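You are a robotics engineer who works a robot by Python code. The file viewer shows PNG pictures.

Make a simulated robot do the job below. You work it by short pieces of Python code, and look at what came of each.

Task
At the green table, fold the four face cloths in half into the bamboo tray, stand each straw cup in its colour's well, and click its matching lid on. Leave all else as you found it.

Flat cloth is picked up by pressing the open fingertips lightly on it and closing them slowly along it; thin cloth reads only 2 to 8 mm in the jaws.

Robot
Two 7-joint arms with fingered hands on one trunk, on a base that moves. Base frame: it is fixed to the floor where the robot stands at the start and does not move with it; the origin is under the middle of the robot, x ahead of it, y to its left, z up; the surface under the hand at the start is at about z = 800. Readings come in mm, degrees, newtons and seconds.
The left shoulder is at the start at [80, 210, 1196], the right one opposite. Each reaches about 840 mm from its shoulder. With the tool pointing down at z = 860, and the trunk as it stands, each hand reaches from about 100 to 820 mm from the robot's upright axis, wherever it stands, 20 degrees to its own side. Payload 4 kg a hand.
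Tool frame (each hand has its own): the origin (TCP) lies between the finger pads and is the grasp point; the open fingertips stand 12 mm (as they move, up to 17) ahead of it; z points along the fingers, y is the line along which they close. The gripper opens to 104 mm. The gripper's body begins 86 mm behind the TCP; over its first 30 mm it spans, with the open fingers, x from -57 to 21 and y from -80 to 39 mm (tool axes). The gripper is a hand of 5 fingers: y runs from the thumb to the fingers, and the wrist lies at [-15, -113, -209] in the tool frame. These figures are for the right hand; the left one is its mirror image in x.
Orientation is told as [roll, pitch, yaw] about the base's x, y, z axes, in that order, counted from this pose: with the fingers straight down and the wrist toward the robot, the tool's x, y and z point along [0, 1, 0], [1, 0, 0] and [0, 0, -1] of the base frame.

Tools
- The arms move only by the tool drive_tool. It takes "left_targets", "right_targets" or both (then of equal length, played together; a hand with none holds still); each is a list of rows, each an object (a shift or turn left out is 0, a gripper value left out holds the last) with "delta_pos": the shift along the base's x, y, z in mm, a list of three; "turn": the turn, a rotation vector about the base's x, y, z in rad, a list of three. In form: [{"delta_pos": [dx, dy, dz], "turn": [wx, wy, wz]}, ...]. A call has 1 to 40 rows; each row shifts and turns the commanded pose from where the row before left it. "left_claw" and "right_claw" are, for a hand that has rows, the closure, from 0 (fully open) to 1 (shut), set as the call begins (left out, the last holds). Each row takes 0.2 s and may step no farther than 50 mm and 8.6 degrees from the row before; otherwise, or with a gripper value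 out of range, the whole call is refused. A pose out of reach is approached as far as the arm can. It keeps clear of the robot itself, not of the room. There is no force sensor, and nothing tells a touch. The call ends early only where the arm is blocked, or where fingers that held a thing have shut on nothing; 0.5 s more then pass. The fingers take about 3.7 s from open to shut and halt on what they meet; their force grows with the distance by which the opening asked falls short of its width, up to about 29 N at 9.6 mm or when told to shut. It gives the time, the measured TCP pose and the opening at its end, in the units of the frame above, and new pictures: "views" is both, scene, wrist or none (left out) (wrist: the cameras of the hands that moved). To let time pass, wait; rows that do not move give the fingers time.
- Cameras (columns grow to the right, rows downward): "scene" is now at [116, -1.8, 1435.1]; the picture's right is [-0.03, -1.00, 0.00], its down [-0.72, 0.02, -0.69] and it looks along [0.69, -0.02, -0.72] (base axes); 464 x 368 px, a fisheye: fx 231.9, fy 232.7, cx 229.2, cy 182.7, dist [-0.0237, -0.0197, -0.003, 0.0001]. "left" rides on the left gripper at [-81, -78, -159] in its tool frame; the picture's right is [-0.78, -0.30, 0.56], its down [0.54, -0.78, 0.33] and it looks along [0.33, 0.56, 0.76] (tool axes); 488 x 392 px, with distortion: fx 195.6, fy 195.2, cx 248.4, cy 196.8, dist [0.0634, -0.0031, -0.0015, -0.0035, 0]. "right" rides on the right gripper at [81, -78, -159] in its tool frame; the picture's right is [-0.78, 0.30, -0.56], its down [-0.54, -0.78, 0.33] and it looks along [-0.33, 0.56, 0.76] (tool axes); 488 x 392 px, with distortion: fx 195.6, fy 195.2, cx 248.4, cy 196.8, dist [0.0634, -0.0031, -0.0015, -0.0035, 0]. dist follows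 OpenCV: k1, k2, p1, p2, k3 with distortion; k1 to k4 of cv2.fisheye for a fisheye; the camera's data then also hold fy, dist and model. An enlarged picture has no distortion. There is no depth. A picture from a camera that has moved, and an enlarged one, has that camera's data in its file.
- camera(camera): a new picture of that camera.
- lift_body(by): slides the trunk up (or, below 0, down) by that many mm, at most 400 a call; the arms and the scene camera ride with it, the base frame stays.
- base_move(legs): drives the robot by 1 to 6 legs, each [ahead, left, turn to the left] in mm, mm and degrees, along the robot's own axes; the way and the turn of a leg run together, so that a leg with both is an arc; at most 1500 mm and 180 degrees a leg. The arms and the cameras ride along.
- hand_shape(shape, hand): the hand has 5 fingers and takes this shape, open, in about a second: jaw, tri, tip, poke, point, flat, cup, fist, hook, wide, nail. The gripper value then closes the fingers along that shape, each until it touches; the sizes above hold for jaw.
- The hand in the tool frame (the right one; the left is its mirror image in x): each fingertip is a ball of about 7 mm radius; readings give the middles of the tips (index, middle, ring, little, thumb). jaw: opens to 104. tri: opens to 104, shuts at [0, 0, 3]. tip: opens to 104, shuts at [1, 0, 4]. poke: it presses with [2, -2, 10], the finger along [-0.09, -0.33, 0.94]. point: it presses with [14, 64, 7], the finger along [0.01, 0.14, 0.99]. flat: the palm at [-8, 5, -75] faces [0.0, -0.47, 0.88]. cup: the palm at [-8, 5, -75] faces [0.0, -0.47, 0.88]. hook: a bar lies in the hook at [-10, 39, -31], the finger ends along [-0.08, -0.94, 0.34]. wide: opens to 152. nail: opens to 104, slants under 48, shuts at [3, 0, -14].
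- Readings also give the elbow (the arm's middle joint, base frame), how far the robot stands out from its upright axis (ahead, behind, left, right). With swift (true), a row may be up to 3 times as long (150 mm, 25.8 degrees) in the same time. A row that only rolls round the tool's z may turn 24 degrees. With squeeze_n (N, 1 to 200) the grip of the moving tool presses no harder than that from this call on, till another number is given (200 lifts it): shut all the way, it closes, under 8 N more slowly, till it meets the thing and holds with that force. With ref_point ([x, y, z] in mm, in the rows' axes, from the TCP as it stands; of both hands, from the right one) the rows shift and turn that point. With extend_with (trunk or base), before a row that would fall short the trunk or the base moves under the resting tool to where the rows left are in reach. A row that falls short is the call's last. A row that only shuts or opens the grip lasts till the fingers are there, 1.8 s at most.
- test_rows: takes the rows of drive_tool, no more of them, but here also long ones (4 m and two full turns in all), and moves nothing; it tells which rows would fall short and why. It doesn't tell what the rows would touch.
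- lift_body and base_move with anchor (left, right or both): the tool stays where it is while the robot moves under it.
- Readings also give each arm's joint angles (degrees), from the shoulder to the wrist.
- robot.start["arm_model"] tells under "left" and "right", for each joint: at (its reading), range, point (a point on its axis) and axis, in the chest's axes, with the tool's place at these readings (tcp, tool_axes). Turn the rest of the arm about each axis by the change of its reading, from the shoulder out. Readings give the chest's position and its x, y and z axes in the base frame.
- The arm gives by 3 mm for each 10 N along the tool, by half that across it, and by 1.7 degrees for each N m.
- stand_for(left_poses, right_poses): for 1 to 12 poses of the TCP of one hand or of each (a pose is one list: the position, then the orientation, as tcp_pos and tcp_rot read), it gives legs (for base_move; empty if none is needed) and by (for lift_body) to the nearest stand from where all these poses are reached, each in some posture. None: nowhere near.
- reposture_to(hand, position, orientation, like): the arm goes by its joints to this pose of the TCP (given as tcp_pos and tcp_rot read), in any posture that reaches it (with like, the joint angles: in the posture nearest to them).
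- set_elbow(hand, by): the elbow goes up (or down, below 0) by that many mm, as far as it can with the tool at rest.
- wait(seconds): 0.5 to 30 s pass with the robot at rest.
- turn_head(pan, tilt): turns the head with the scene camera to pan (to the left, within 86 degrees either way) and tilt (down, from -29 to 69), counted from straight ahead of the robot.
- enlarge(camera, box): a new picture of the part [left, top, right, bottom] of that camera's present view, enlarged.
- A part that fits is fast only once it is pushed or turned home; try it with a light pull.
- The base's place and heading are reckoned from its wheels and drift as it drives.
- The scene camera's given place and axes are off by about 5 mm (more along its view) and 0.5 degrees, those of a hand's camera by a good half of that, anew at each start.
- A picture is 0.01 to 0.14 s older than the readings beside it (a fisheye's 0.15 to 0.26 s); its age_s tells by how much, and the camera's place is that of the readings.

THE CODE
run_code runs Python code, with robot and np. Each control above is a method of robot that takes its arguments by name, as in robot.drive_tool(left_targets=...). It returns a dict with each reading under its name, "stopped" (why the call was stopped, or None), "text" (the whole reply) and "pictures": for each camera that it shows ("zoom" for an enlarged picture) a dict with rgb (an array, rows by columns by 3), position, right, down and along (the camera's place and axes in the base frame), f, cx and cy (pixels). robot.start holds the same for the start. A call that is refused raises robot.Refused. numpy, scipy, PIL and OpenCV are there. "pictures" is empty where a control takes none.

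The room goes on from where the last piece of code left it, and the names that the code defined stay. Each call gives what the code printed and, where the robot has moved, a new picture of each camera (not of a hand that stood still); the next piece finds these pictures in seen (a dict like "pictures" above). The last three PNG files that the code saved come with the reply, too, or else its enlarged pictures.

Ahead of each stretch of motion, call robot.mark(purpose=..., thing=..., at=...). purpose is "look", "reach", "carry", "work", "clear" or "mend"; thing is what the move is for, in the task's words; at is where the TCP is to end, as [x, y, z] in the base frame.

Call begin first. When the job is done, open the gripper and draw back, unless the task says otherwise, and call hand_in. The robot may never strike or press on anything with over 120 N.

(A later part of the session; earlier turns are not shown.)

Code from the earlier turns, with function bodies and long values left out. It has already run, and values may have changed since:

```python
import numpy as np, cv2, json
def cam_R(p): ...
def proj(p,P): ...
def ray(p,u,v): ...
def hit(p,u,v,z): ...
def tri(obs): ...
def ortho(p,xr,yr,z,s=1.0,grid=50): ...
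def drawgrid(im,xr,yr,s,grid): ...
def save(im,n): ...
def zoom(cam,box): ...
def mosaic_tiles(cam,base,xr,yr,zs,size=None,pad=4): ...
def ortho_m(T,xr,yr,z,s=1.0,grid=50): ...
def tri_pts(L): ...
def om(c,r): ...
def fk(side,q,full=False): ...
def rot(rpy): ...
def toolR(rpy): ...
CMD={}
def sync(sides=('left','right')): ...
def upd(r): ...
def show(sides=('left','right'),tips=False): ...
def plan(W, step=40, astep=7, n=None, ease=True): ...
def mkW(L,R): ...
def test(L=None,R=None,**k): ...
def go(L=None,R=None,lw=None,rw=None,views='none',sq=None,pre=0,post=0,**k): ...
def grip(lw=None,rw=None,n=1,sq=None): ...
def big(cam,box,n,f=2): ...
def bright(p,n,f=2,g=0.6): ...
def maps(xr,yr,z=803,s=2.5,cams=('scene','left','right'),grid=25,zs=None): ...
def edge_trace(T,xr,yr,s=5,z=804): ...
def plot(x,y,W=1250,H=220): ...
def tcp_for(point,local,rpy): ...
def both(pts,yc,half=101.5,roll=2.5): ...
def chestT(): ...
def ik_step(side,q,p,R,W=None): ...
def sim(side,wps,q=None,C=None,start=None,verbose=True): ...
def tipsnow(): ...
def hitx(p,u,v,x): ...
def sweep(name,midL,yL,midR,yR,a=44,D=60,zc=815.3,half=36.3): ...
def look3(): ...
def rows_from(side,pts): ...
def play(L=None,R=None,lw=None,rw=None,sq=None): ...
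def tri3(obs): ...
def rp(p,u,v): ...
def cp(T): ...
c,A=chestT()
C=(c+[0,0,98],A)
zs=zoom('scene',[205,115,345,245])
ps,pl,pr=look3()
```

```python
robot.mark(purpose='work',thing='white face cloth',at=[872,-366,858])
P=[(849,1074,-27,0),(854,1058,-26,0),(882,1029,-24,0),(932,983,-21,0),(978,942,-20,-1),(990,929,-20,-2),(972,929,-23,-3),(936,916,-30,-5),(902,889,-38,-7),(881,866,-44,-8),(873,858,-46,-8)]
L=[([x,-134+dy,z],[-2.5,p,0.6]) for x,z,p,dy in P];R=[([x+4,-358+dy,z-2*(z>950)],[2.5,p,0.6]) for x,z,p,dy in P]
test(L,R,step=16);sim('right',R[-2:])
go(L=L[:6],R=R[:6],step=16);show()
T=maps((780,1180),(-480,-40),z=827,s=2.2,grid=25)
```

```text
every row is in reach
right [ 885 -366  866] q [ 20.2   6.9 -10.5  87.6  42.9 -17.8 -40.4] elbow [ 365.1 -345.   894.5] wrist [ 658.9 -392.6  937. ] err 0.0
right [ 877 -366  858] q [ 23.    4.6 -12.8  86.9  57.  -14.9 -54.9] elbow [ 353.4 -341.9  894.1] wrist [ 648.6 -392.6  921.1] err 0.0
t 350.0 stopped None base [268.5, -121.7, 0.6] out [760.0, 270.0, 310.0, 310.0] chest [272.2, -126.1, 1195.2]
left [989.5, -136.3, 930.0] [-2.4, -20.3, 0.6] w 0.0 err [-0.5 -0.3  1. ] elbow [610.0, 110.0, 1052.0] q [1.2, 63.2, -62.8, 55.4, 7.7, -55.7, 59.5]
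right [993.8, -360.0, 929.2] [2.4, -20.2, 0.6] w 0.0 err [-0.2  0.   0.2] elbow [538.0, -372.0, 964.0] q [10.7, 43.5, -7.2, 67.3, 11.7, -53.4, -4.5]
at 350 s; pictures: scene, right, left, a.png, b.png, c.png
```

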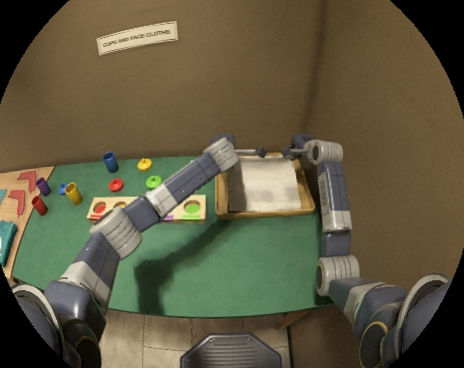

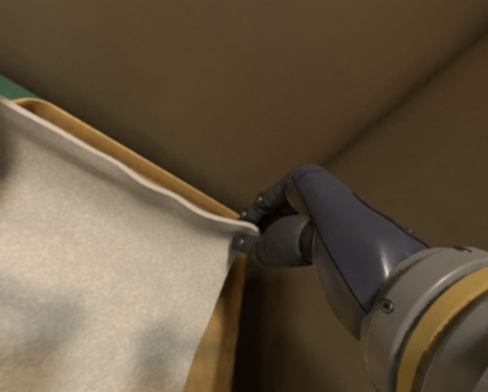

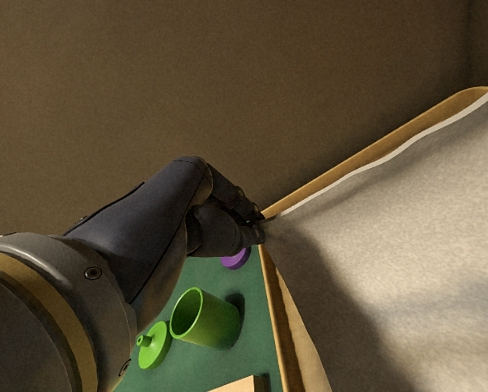

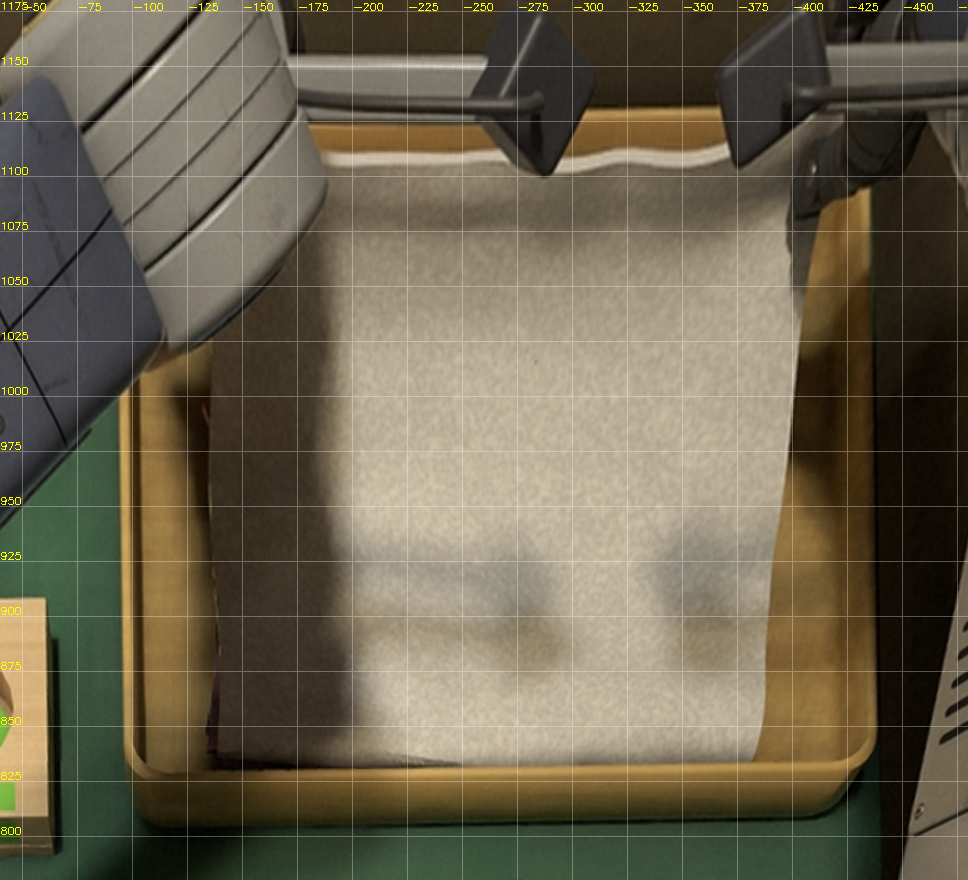

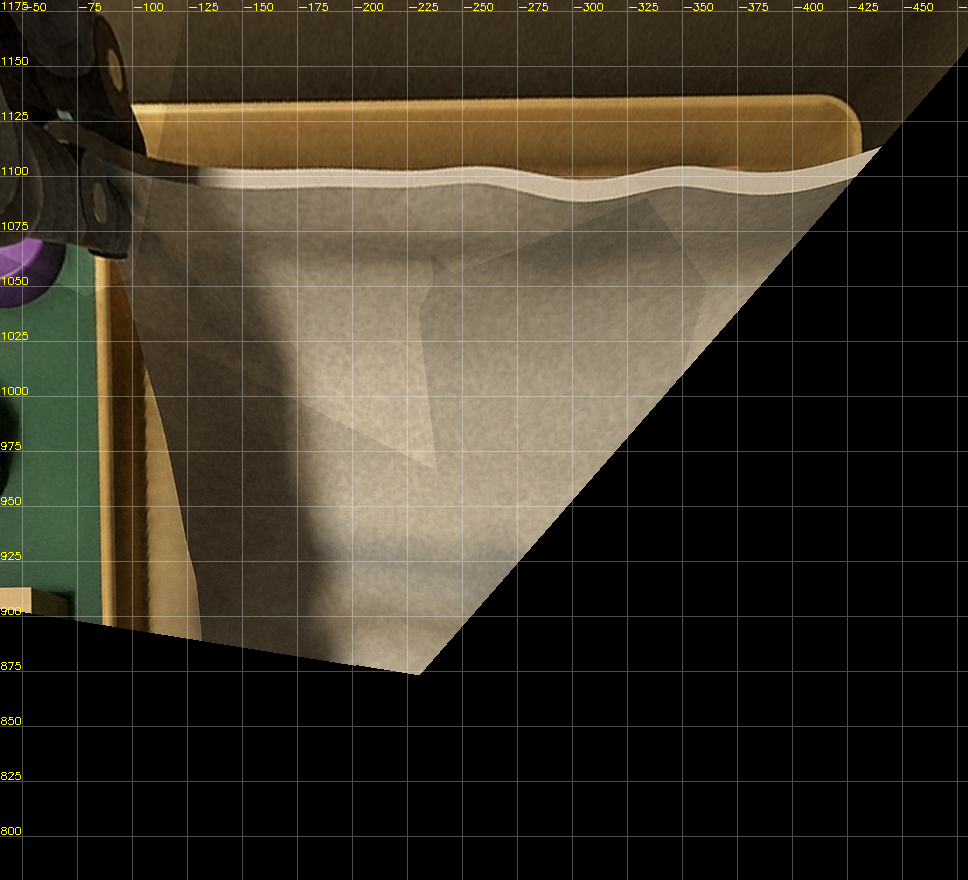

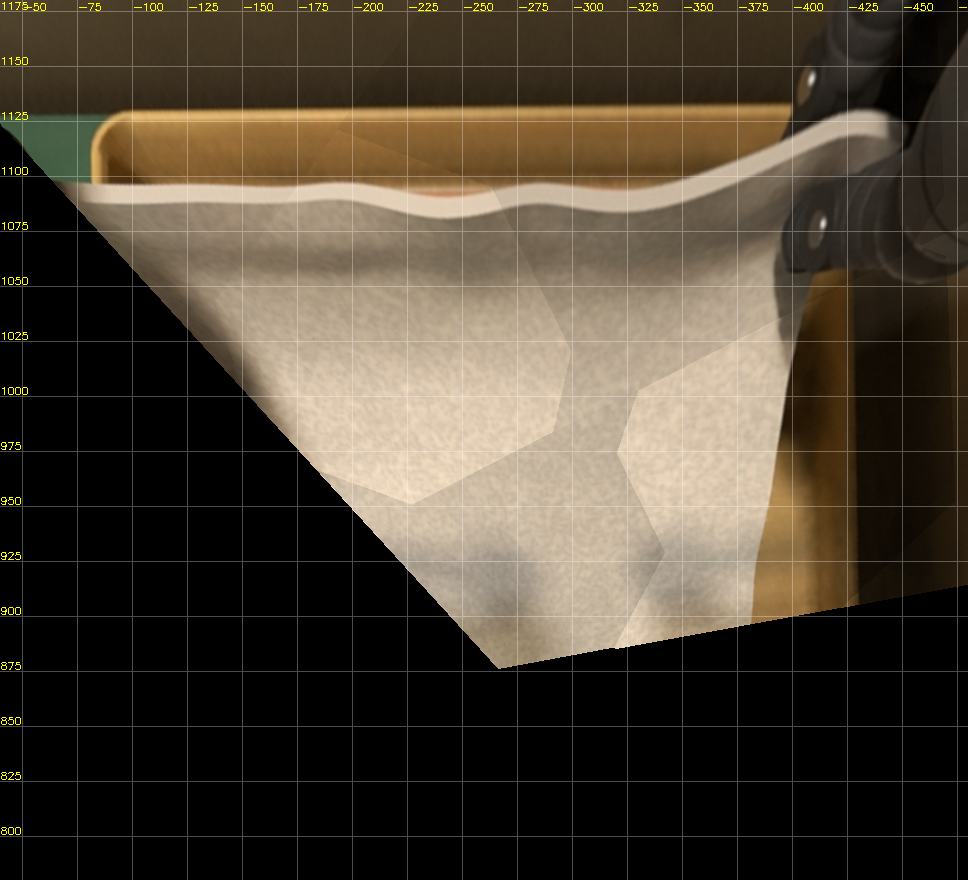

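```python
robot.mark(purpose='work',thing='white face cloth',at=[1008,-358,968])
go(L=[([998,-135,966],[-2.5,-20,0.6])],R=[([1008,-359,968],[2.5,-20,0.6])],step=12);show()
T=maps((780,1180),(-480,-40),z=827,s=2.2,grid=25,cams=('scene',))
```

```text
t 351.6 stopped None base [268.5, -121.7, 0.6] out [770.0, 270.0, 310.0, 300.0] chest [272.4, -126.1, 1195.2]
left [997.6, -135.1, 966.2] [-2.4, -20.3, 0.6] w 0.0 err [-0.4 -0.1  0.2] elbow [618.0, 108.0, 1068.0] q [0.7, 66.8, -60.5, 55.3, 10.9, -58.3, 55.9]
right [1007.8, -358.7, 967.8] [2.4, -20.1, 0.6] w 0.0 err [-0.2  0.3 -0.2] elbow [561.0, -373.0, 985.0] q [10.1, 49.4, -7.0, 65.3, 11.4, -57.2, -3.4]
at 352 s; pictures: scene, right, left, a.png
```

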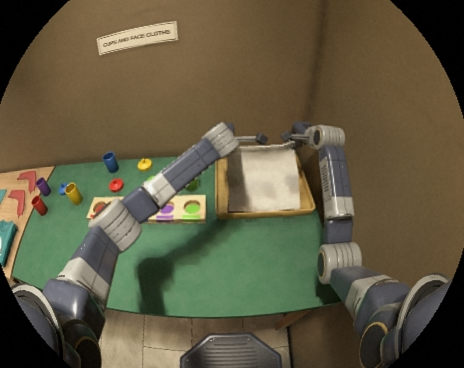

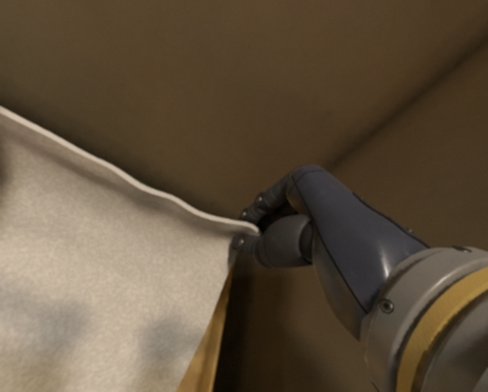

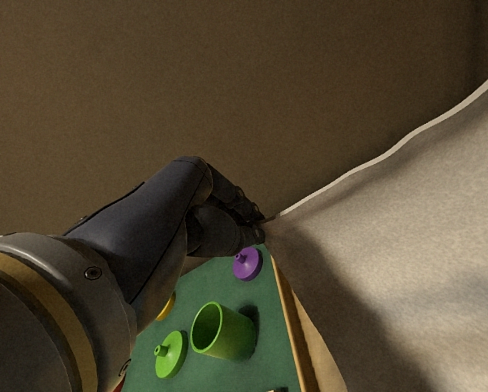

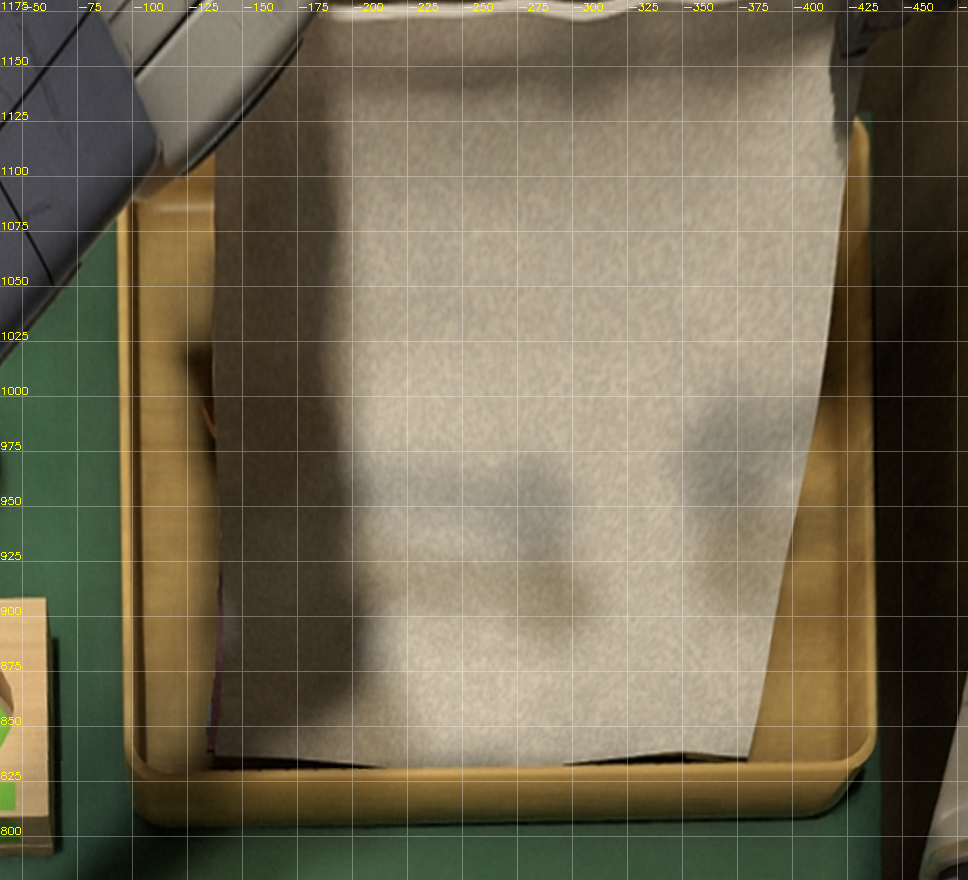

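```python
robot.mark(purpose='work',thing='white face cloth',at=[990,-360,930])
go(L=[([1012,-135,969],None)],R=[([1021,-359,971],None)],n=3)
go(L=[([990,-136,928],[-2.5,-20,0.6])],R=[([995,-360,928],[2.5,-20,0.6])],step=14);show()
T=maps((780,1180),(-480,-40),z=827,s=2.2,grid=25,cams=('scene',))
```

```text
t 354.7 stopped None base [268.5, -121.7, 0.6] out [760.0, 270.0, 310.0, 310.0] chest [272.2, -126.2, 1195.6]
left [989.1, -136.2, 928.2] [-2.4, -20.2, 0.6] w 0.0 err [-0.9 -0.2  0.2] elbow [609.0, 110.0, 1051.0] q [1.2, 62.9, -62.6, 55.3, 7.5, -55.6, 59.4]
right [994.5, -360.0, 928.4] [2.4, -20.2, 0.6] w 0.0 err [-0.5  0.   0.4] elbow [538.0, -371.0, 964.0] q [10.5, 43.5, -6.9, 67.1, 11.6, -53.1, -4.6]
at 355 s; pictures: scene, right, left, a.png
```

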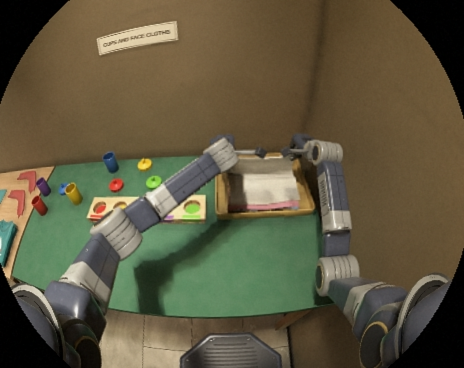

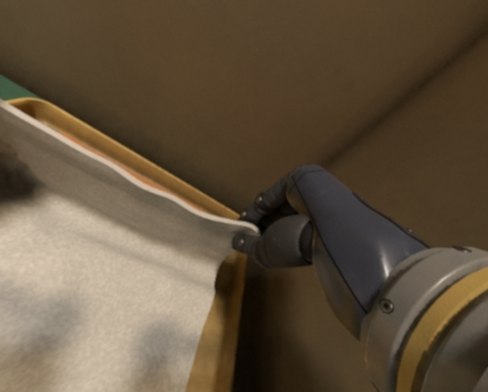

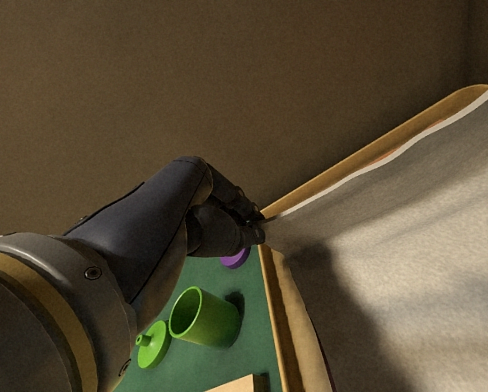

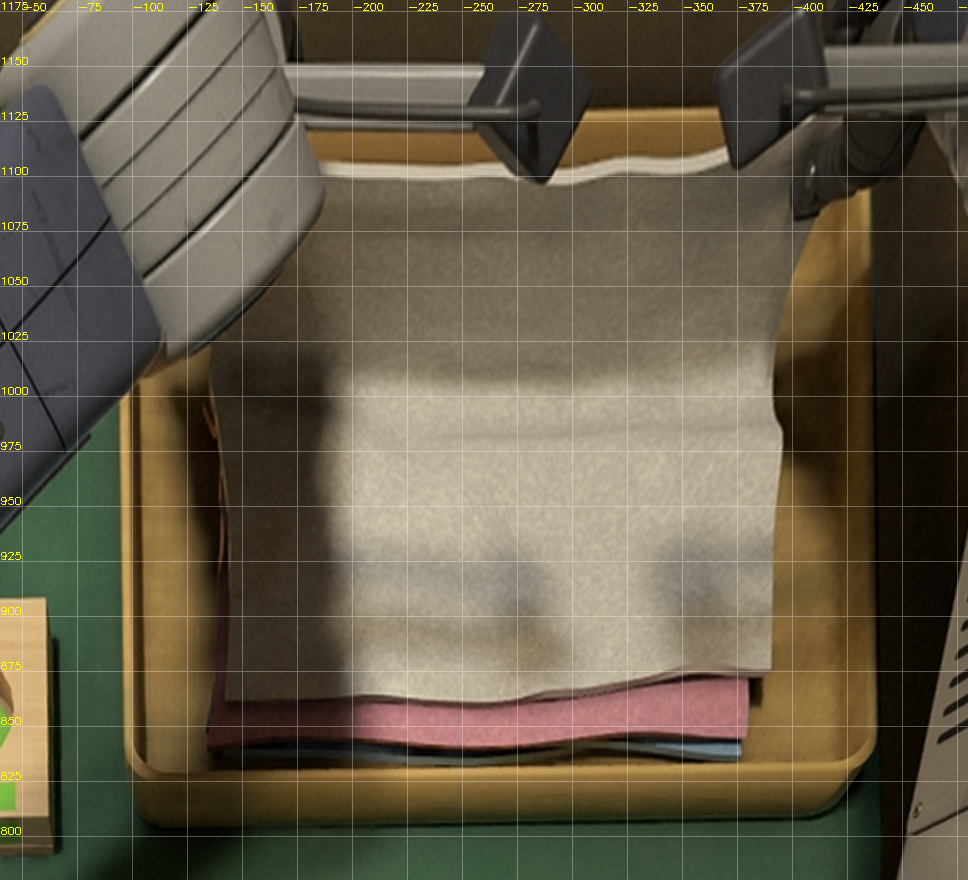

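```python
robot.mark(purpose='work',thing='white face cloth',at=[894,-372,860])
P=[(972,931,-23,-4),(940,919,-29,-7),(908,893,-36,-10),(888,868,-41,-12),(881,859,-43,-12)]
L=[([x,-135+dy,z],[-2.5,p,0.6]) for x,z,p,dy in P];R=[([x+13,-360+dy,z],[2.5,p,0.6]) for x,z,p,dy in P]
go(L=L,R=R,step=14);show(tips=True)
T=maps((780,1180),(-480,-40),z=830,s=2.2,grid=25,cams=('scene',))
zl=zoom('left',[225,150,385,300]);zr=zoom('right',[120,150,290,300])
bright(zl,'b',2,0.6);bright(zr,'c',2,0.7)
```

```text
t 358.6 stopped None base [268.5, -121.7, 0.6] out [640.0, 270.0, 340.0, 330.0] chest [271.0, -126.0, 1195.4]
left [879.6, -147.1, 859.4] [-2.7, -42.9, 0.6] w 0.0 err [-1.4 -0.1  0.4] elbow [516.0, 143.0, 954.0] q [12.2, 37.0, -80.6, 74.8, -45.6, -58.6, 93.7]
   tips [[-6.9, 8.2, 5.6], [10.8, 3.4, 6.5], [26.7, 0.1, 0.2], [42.5, 2.7, -12.4], [-0.2, -4.7, 4.4]]
right [893.4, -372.1, 859.8] [2.5, -42.9, 0.8] w 0.0 err [-0.6 -0.1  0.8] elbow [373.0, -349.0, 896.0] q [23.0, 8.8, -13.0, 85.3, 43.7, -18.5, -40.6]
   tips [[7.0, 7.9, 5.2], [-11.8, 1.9, 4.9], [-26.6, -0.7, 0.0], [-43.0, 2.4, -12.1], [1.2, -7.3, 4.5]]
at 359 s; pictures: scene, right, left, a.png, b.png, c.png
```

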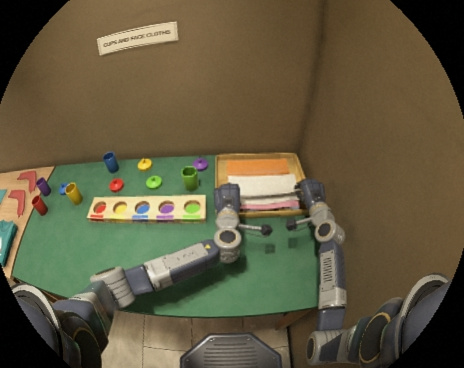

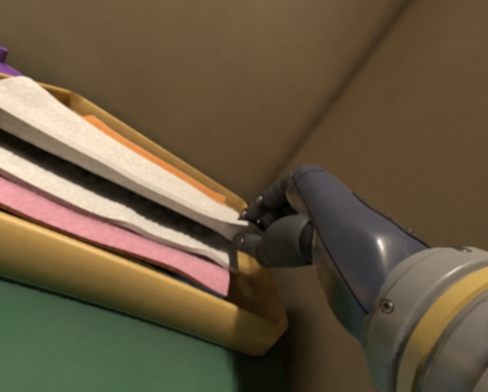

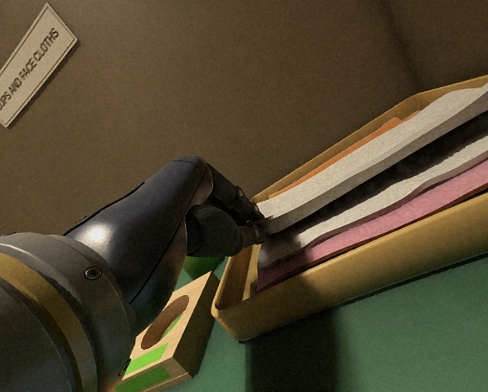

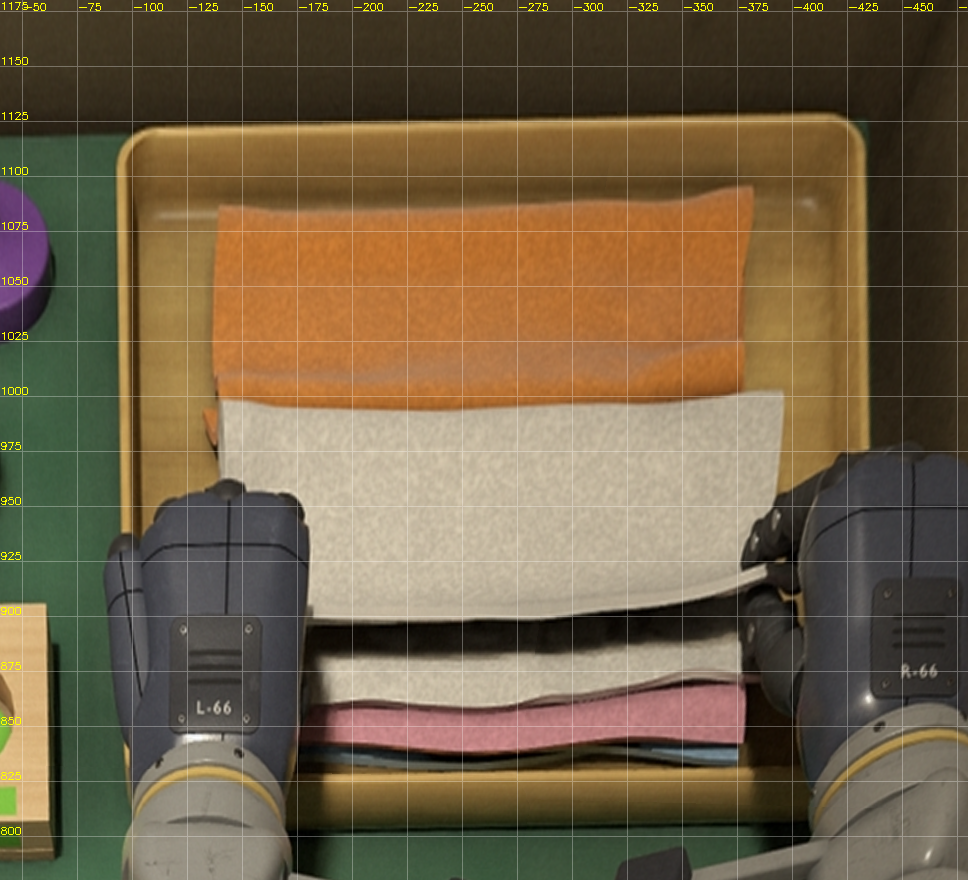

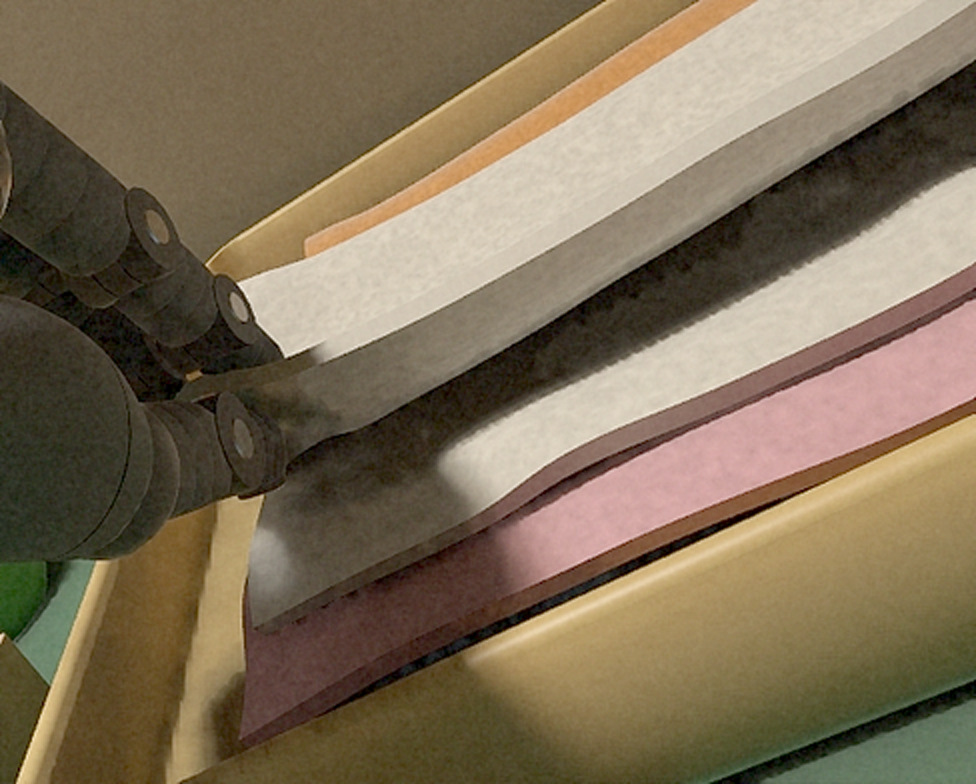

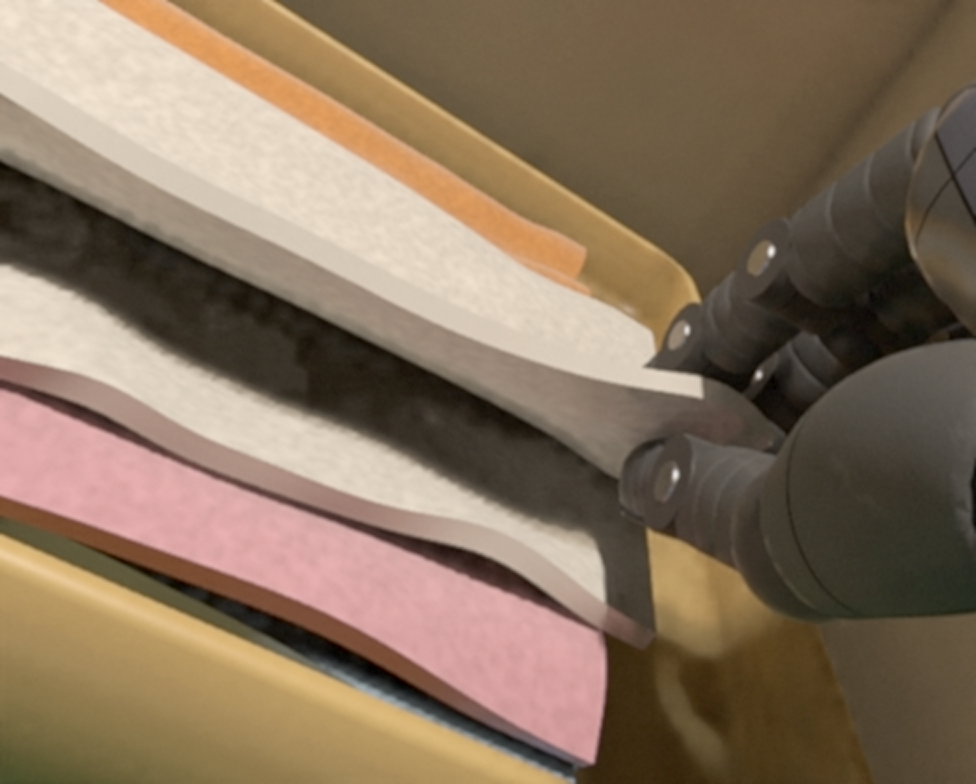

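```python
robot.mark(purpose='clear',thing='white face cloth',at=[835,-372,890])
go(L=[([884,-147,864],None)],R=[([897,-372,864],None)],lw=40,rw=40,sq=200,n=4)
go(L=[([858,-147,872],None),([825,-147,895],[-2.5,-35,0.6])],R=[([871,-372,872],None),([835,-370,895],[2.5,-35,0.6])],step=14);show(tips=True)
T=maps((780,1180),(-480,-40),z=832,s=2.2,grid=25,cams=('scene',))
zl=zoom('left',[235,110,488,330]);zr=zoom('right',[20,90,280,320])
bright(zl,'b',2,0.6);bright(zr,'c',2,0.7)
```

```text
t 361.7 stopped None base [268.5, -121.7, 0.6] out [600.0, 270.0, 340.0, 320.0] chest [270.7, -126.0, 1194.6]
left [823.9, -146.8, 895.8] [-2.4, -35.0, 0.4] w 40.2 err [-1.1  0.2  0.8] elbow [503.0, 151.0, 946.0] q [15.9, 34.8, -80.0, 92.3, -33.0, -69.1, 76.4]
   tips [[-6.4, 26.7, 3.8], [10.9, 26.8, 4.0], [28.6, 26.8, -0.4], [42.5, 30.6, -12.2], [-0.1, -28.6, 2.0]]
right [834.0, -370.0, 896.1] [2.5, -35.2, 0.6] w 38.7 err [-1.   0.   1.1] elbow [345.0, -337.0, 894.0] q [22.9, 3.1, -10.1, 104.2, 24.3, -37.8, -21.6]
   tips [[5.4, 27.0, 3.6], [-10.7, 27.3, 3.7], [-27.4, 27.2, -0.2], [-42.9, 28.8, -12.5], [0.1, -28.4, 2.7]]
at 362 s; pictures: scene, right, left, a.png, b.png, c.png
```

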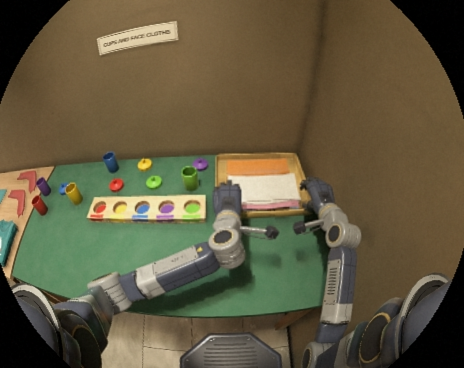

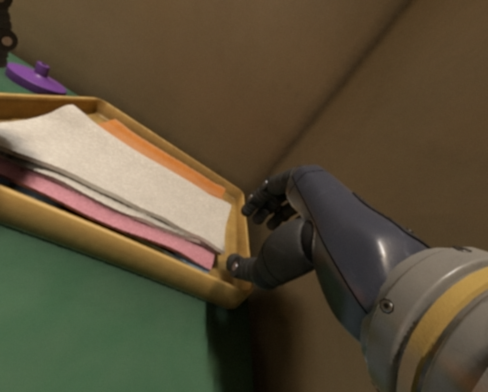

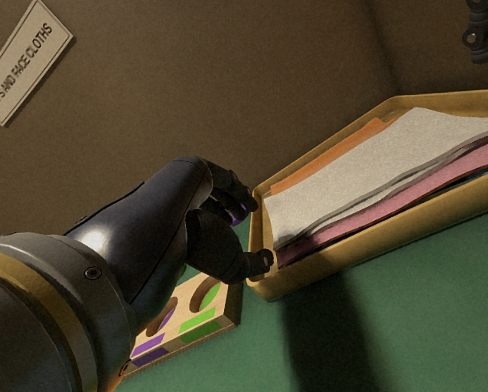

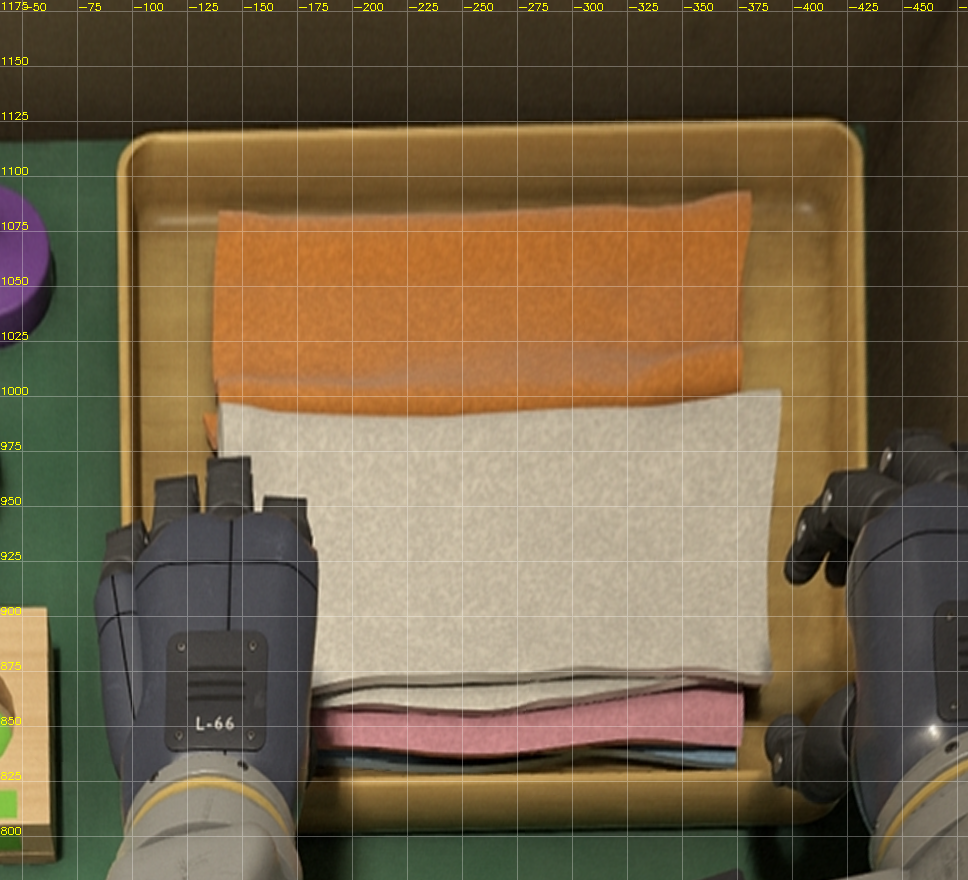

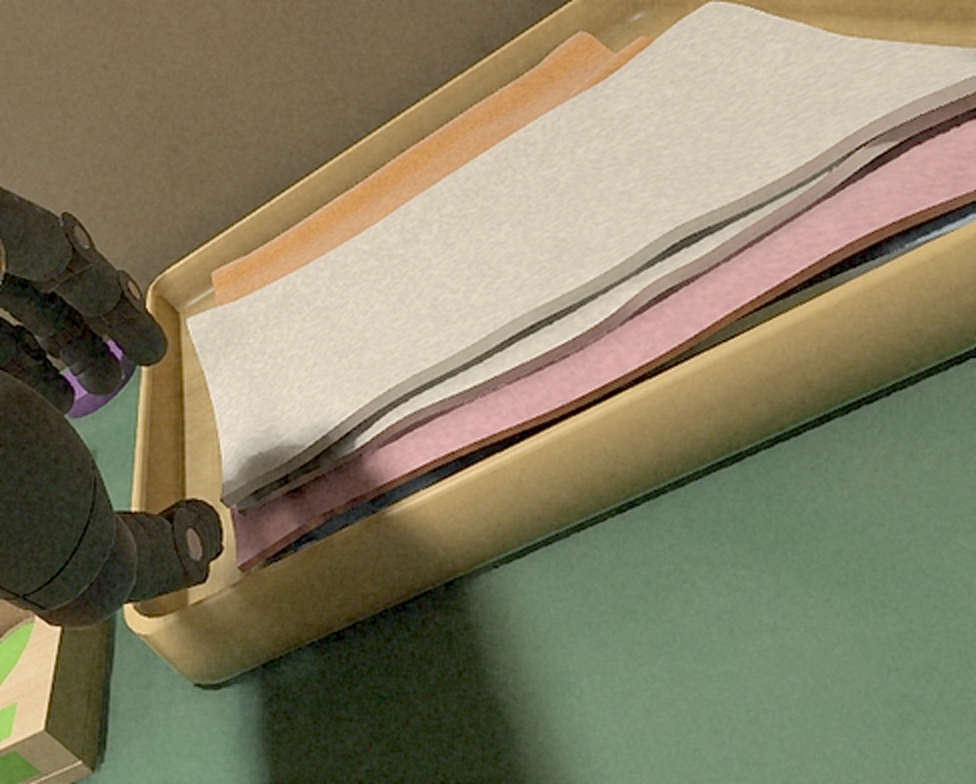

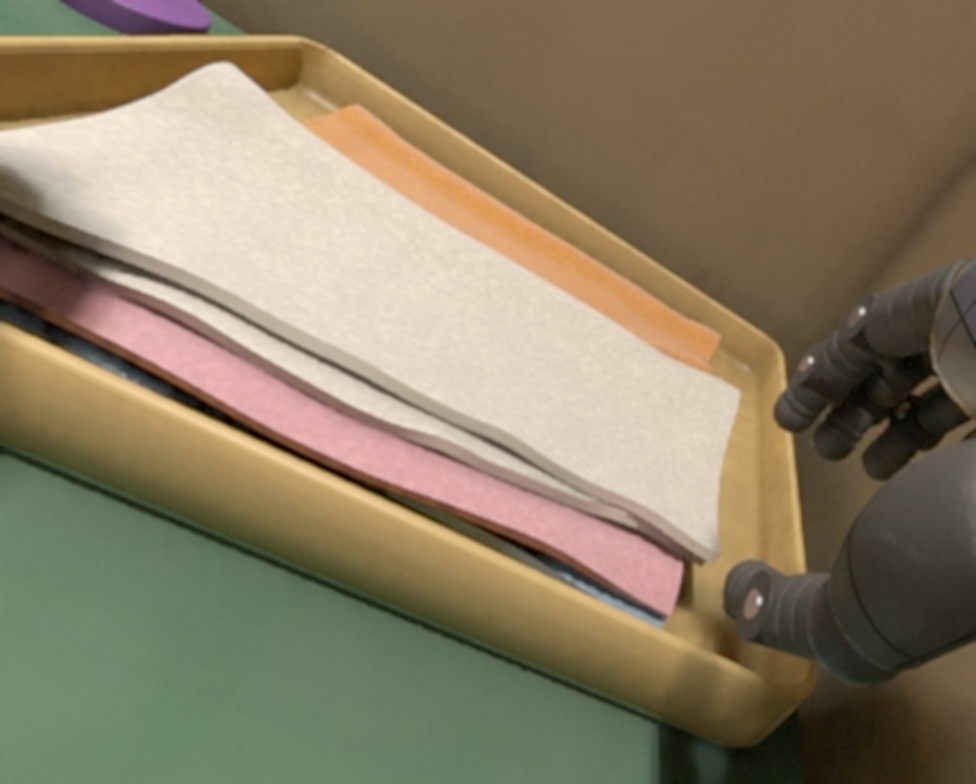

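```python
robot.mark(purpose='reach',thing='green straw cup',at=[890,-30,975])
L=[([810,-100,950],[-2,-25,0]),([790,130,985],[0,-12,0])];R=[([828,-355,945],[2,-25,0]),([825,-322,975],[0,-12,0])]
test(L,R,step=30);sim('left',L)
go(L=L,R=R,lw=90,rw=90,step=30);show()
r=upd(robot.base_move(legs=[[66,290,0]]));sync();show()
r=upd(robot.hand_shape(shape='tri',hand='right'));r=upd(robot.hand_shape(shape='tri',hand='left'));show(tips=True)
ps,pl,pr=look3()
T=maps((780,1200),(-100,800),z=800,s=1.08,grid=50,cams=('scene',))
bright(pl,'b',2,0.7);bright(pr,'c',2,0.7)
```

```text
every row is in reach
left [ 810 -100  950] q [ 21.8  40.4 -72.7 105.1 -11.1 -78.9  59. ] elbow [515.1 173.5 962.6] wrist [ 619.1  -77.7 1091.2] err 0.0
left [790 130 985] q [ 59.8  46.9 -62.7 113.2  30.3 -81.   24.3] elbow [436.8 277.4 983.3] wrist [ 635.6  145.  1166.1] err 0.0
t 365.4 stopped None base [268.5, -121.7, 0.6] out [620.0, 270.0, 470.0, 290.0] chest [270.9, -125.1, 1194.9]
left [788.4, 129.9, 985.6] [-0.2, -12.2, 0.2] w 90.0 err [-1.6 -0.1  0.6] elbow [436.0, 270.0, 976.0] q [59.1, 44.9, -61.0, 114.4, 29.0, -82.3, 23.2]
right [824.5, -321.8, 975.6] [0.0, -12.1, 0.2] w 91.8 err [-0.5  0.2  0.6] elbow [478.0, -367.0, 925.0] q [12.4, 29.8, -14.2, 108.2, 4.5, -87.8, 5.2]
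t 367.9 stopped None base [334.7, 168.0, -0.2] out [620.0, 270.0, 470.0, 290.0] chest [333.7, 168.8, 1194.9]
left [852.5, 421.2, 985.2] [-0.3, -12.2, -0.1] w 90.0 err [0. 0. 0.] elbow [500.0, 562.0, 976.0] q [59.1, 44.9, -61.0, 114.4, 29.0, -82.2, 23.1]
right [885.9, -31.0, 975.3] [0.0, -12.1, -0.1] w 91.8 err [0. 0. 0.] elbow [539.0, -75.0, 925.0] q [12.5, 29.7, -14.2, 108.2, 4.5, -87.8, 5.2]
t 369.7 stopped None base [334.7, 168.1, -0.2] out [630.0, 270.0, 470.0, 290.0] chest [333.5, 167.9, 1194.9]
left [852.2, 420.3, 985.5] [-0.2, -12.2, -0.1] w 98.7 err [-0.3 -0.9  0.3] elbow [500.0, 562.0, 976.0] q [59.1, 44.9, -61.0, 114.4, 29.0, -82.3, 23.2]
   tips [[-9.5, 59.2, 2.2], [8.8, 59.1, 3.1], [24.0, -7.4, -52.5], [35.6, -9.1, -57.4], [0.0, -60.1, 1.9]]
right [885.7, -31.9, 975.3] [0.0, -12.1, -0.1] w 98.7 err [-0.2 -0.9  0. ] elbow [539.0, -75.0, 925.0] q [12.5, 29.7, -14.2, 108.2, 4.5, -87.8, 5.2]
   tips [[9.3, 59.3, 2.3], [-8.5, 59.1, 3.9], [-25.4, -7.2, -55.3], [-36.0, -9.2, -60.9], [0.5, -59.7, 2.4]]
at 370 s; pictures: scene, right, left, a.png, b.png, c.png
```

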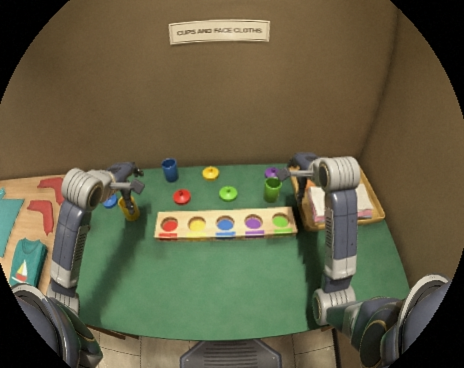

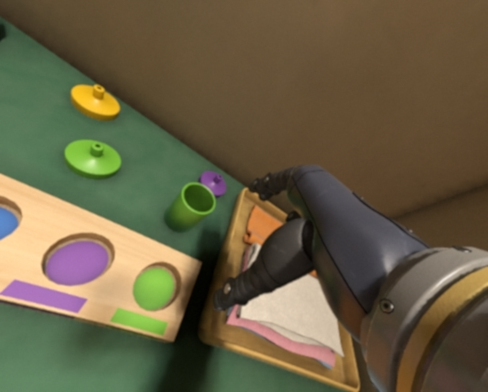

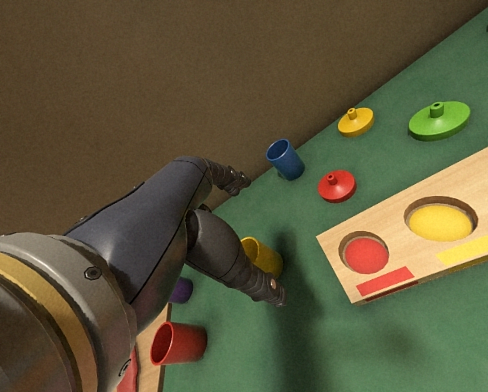

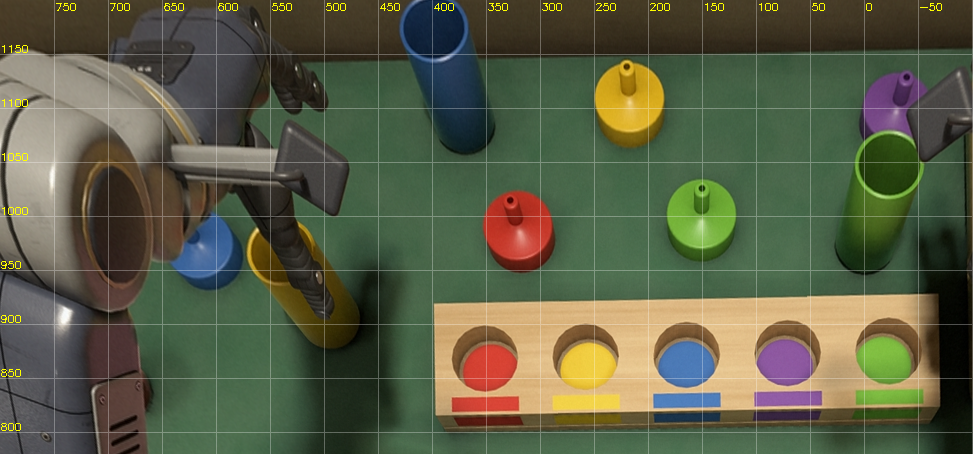

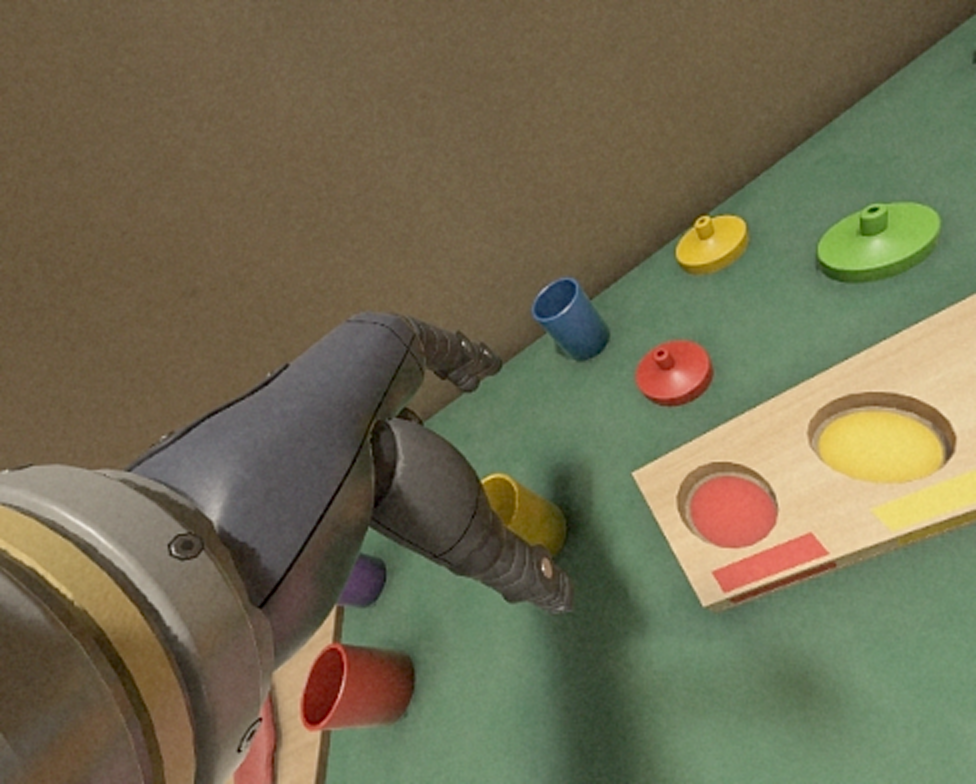

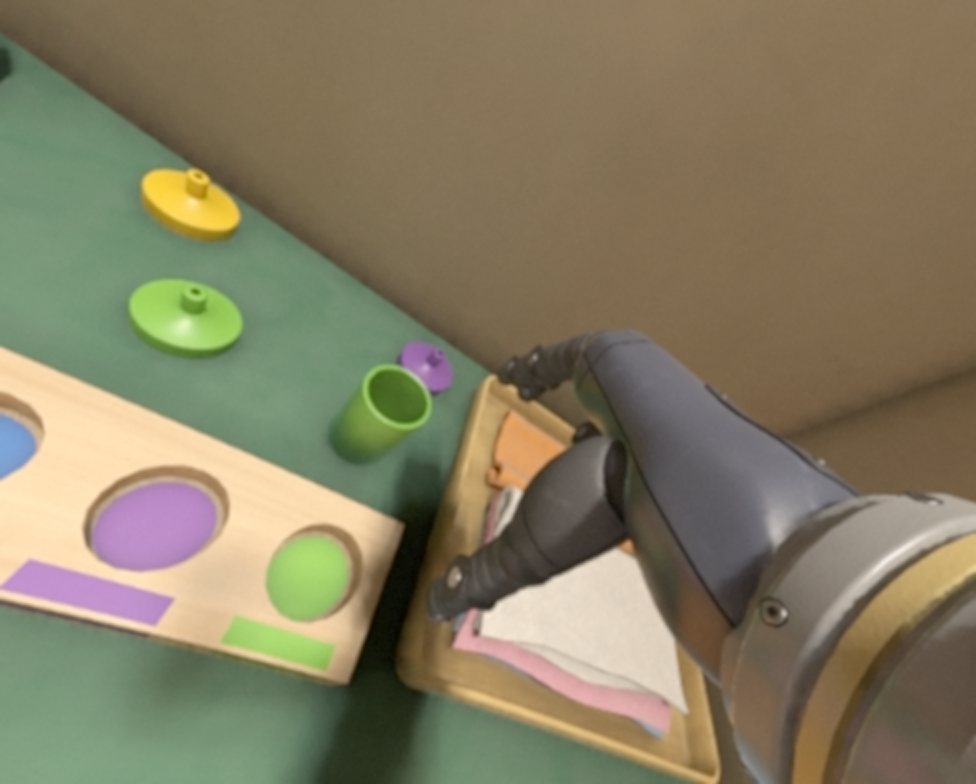

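```python
def zoomat(cam,base,P,rad):
    P=np.array(P,float);pts=np.array([P+[a,b,c] for a in(-rad,rad) for b in(-rad,rad) for c in(-rad*0.6,rad*0.6)])
    uv=proj(base,pts);c=proj(base,P);h=np.abs(uv-c).max(0)*0.8
    H,W=base['rgb'].shape[:2]
    return zoom(cam,[max(0,c[0]-h[0]),max(0,c[1]-h[1]),min(W,c[0]+h[0]),min(H,c[1]+h[1])])
za=zoomat('scene',ps,[975,0,845],60);zb=zoomat('right',pr,[975,0,845],55);zc=zoomat('scene',ps,[990,150,815],42)
bright(za,'a',2,0.7);bright(zb,'b',2,0.7);bright(zc,'c',2,0.7)
```

```text
at 370 s; pictures: a.png, b.png, c.png
```

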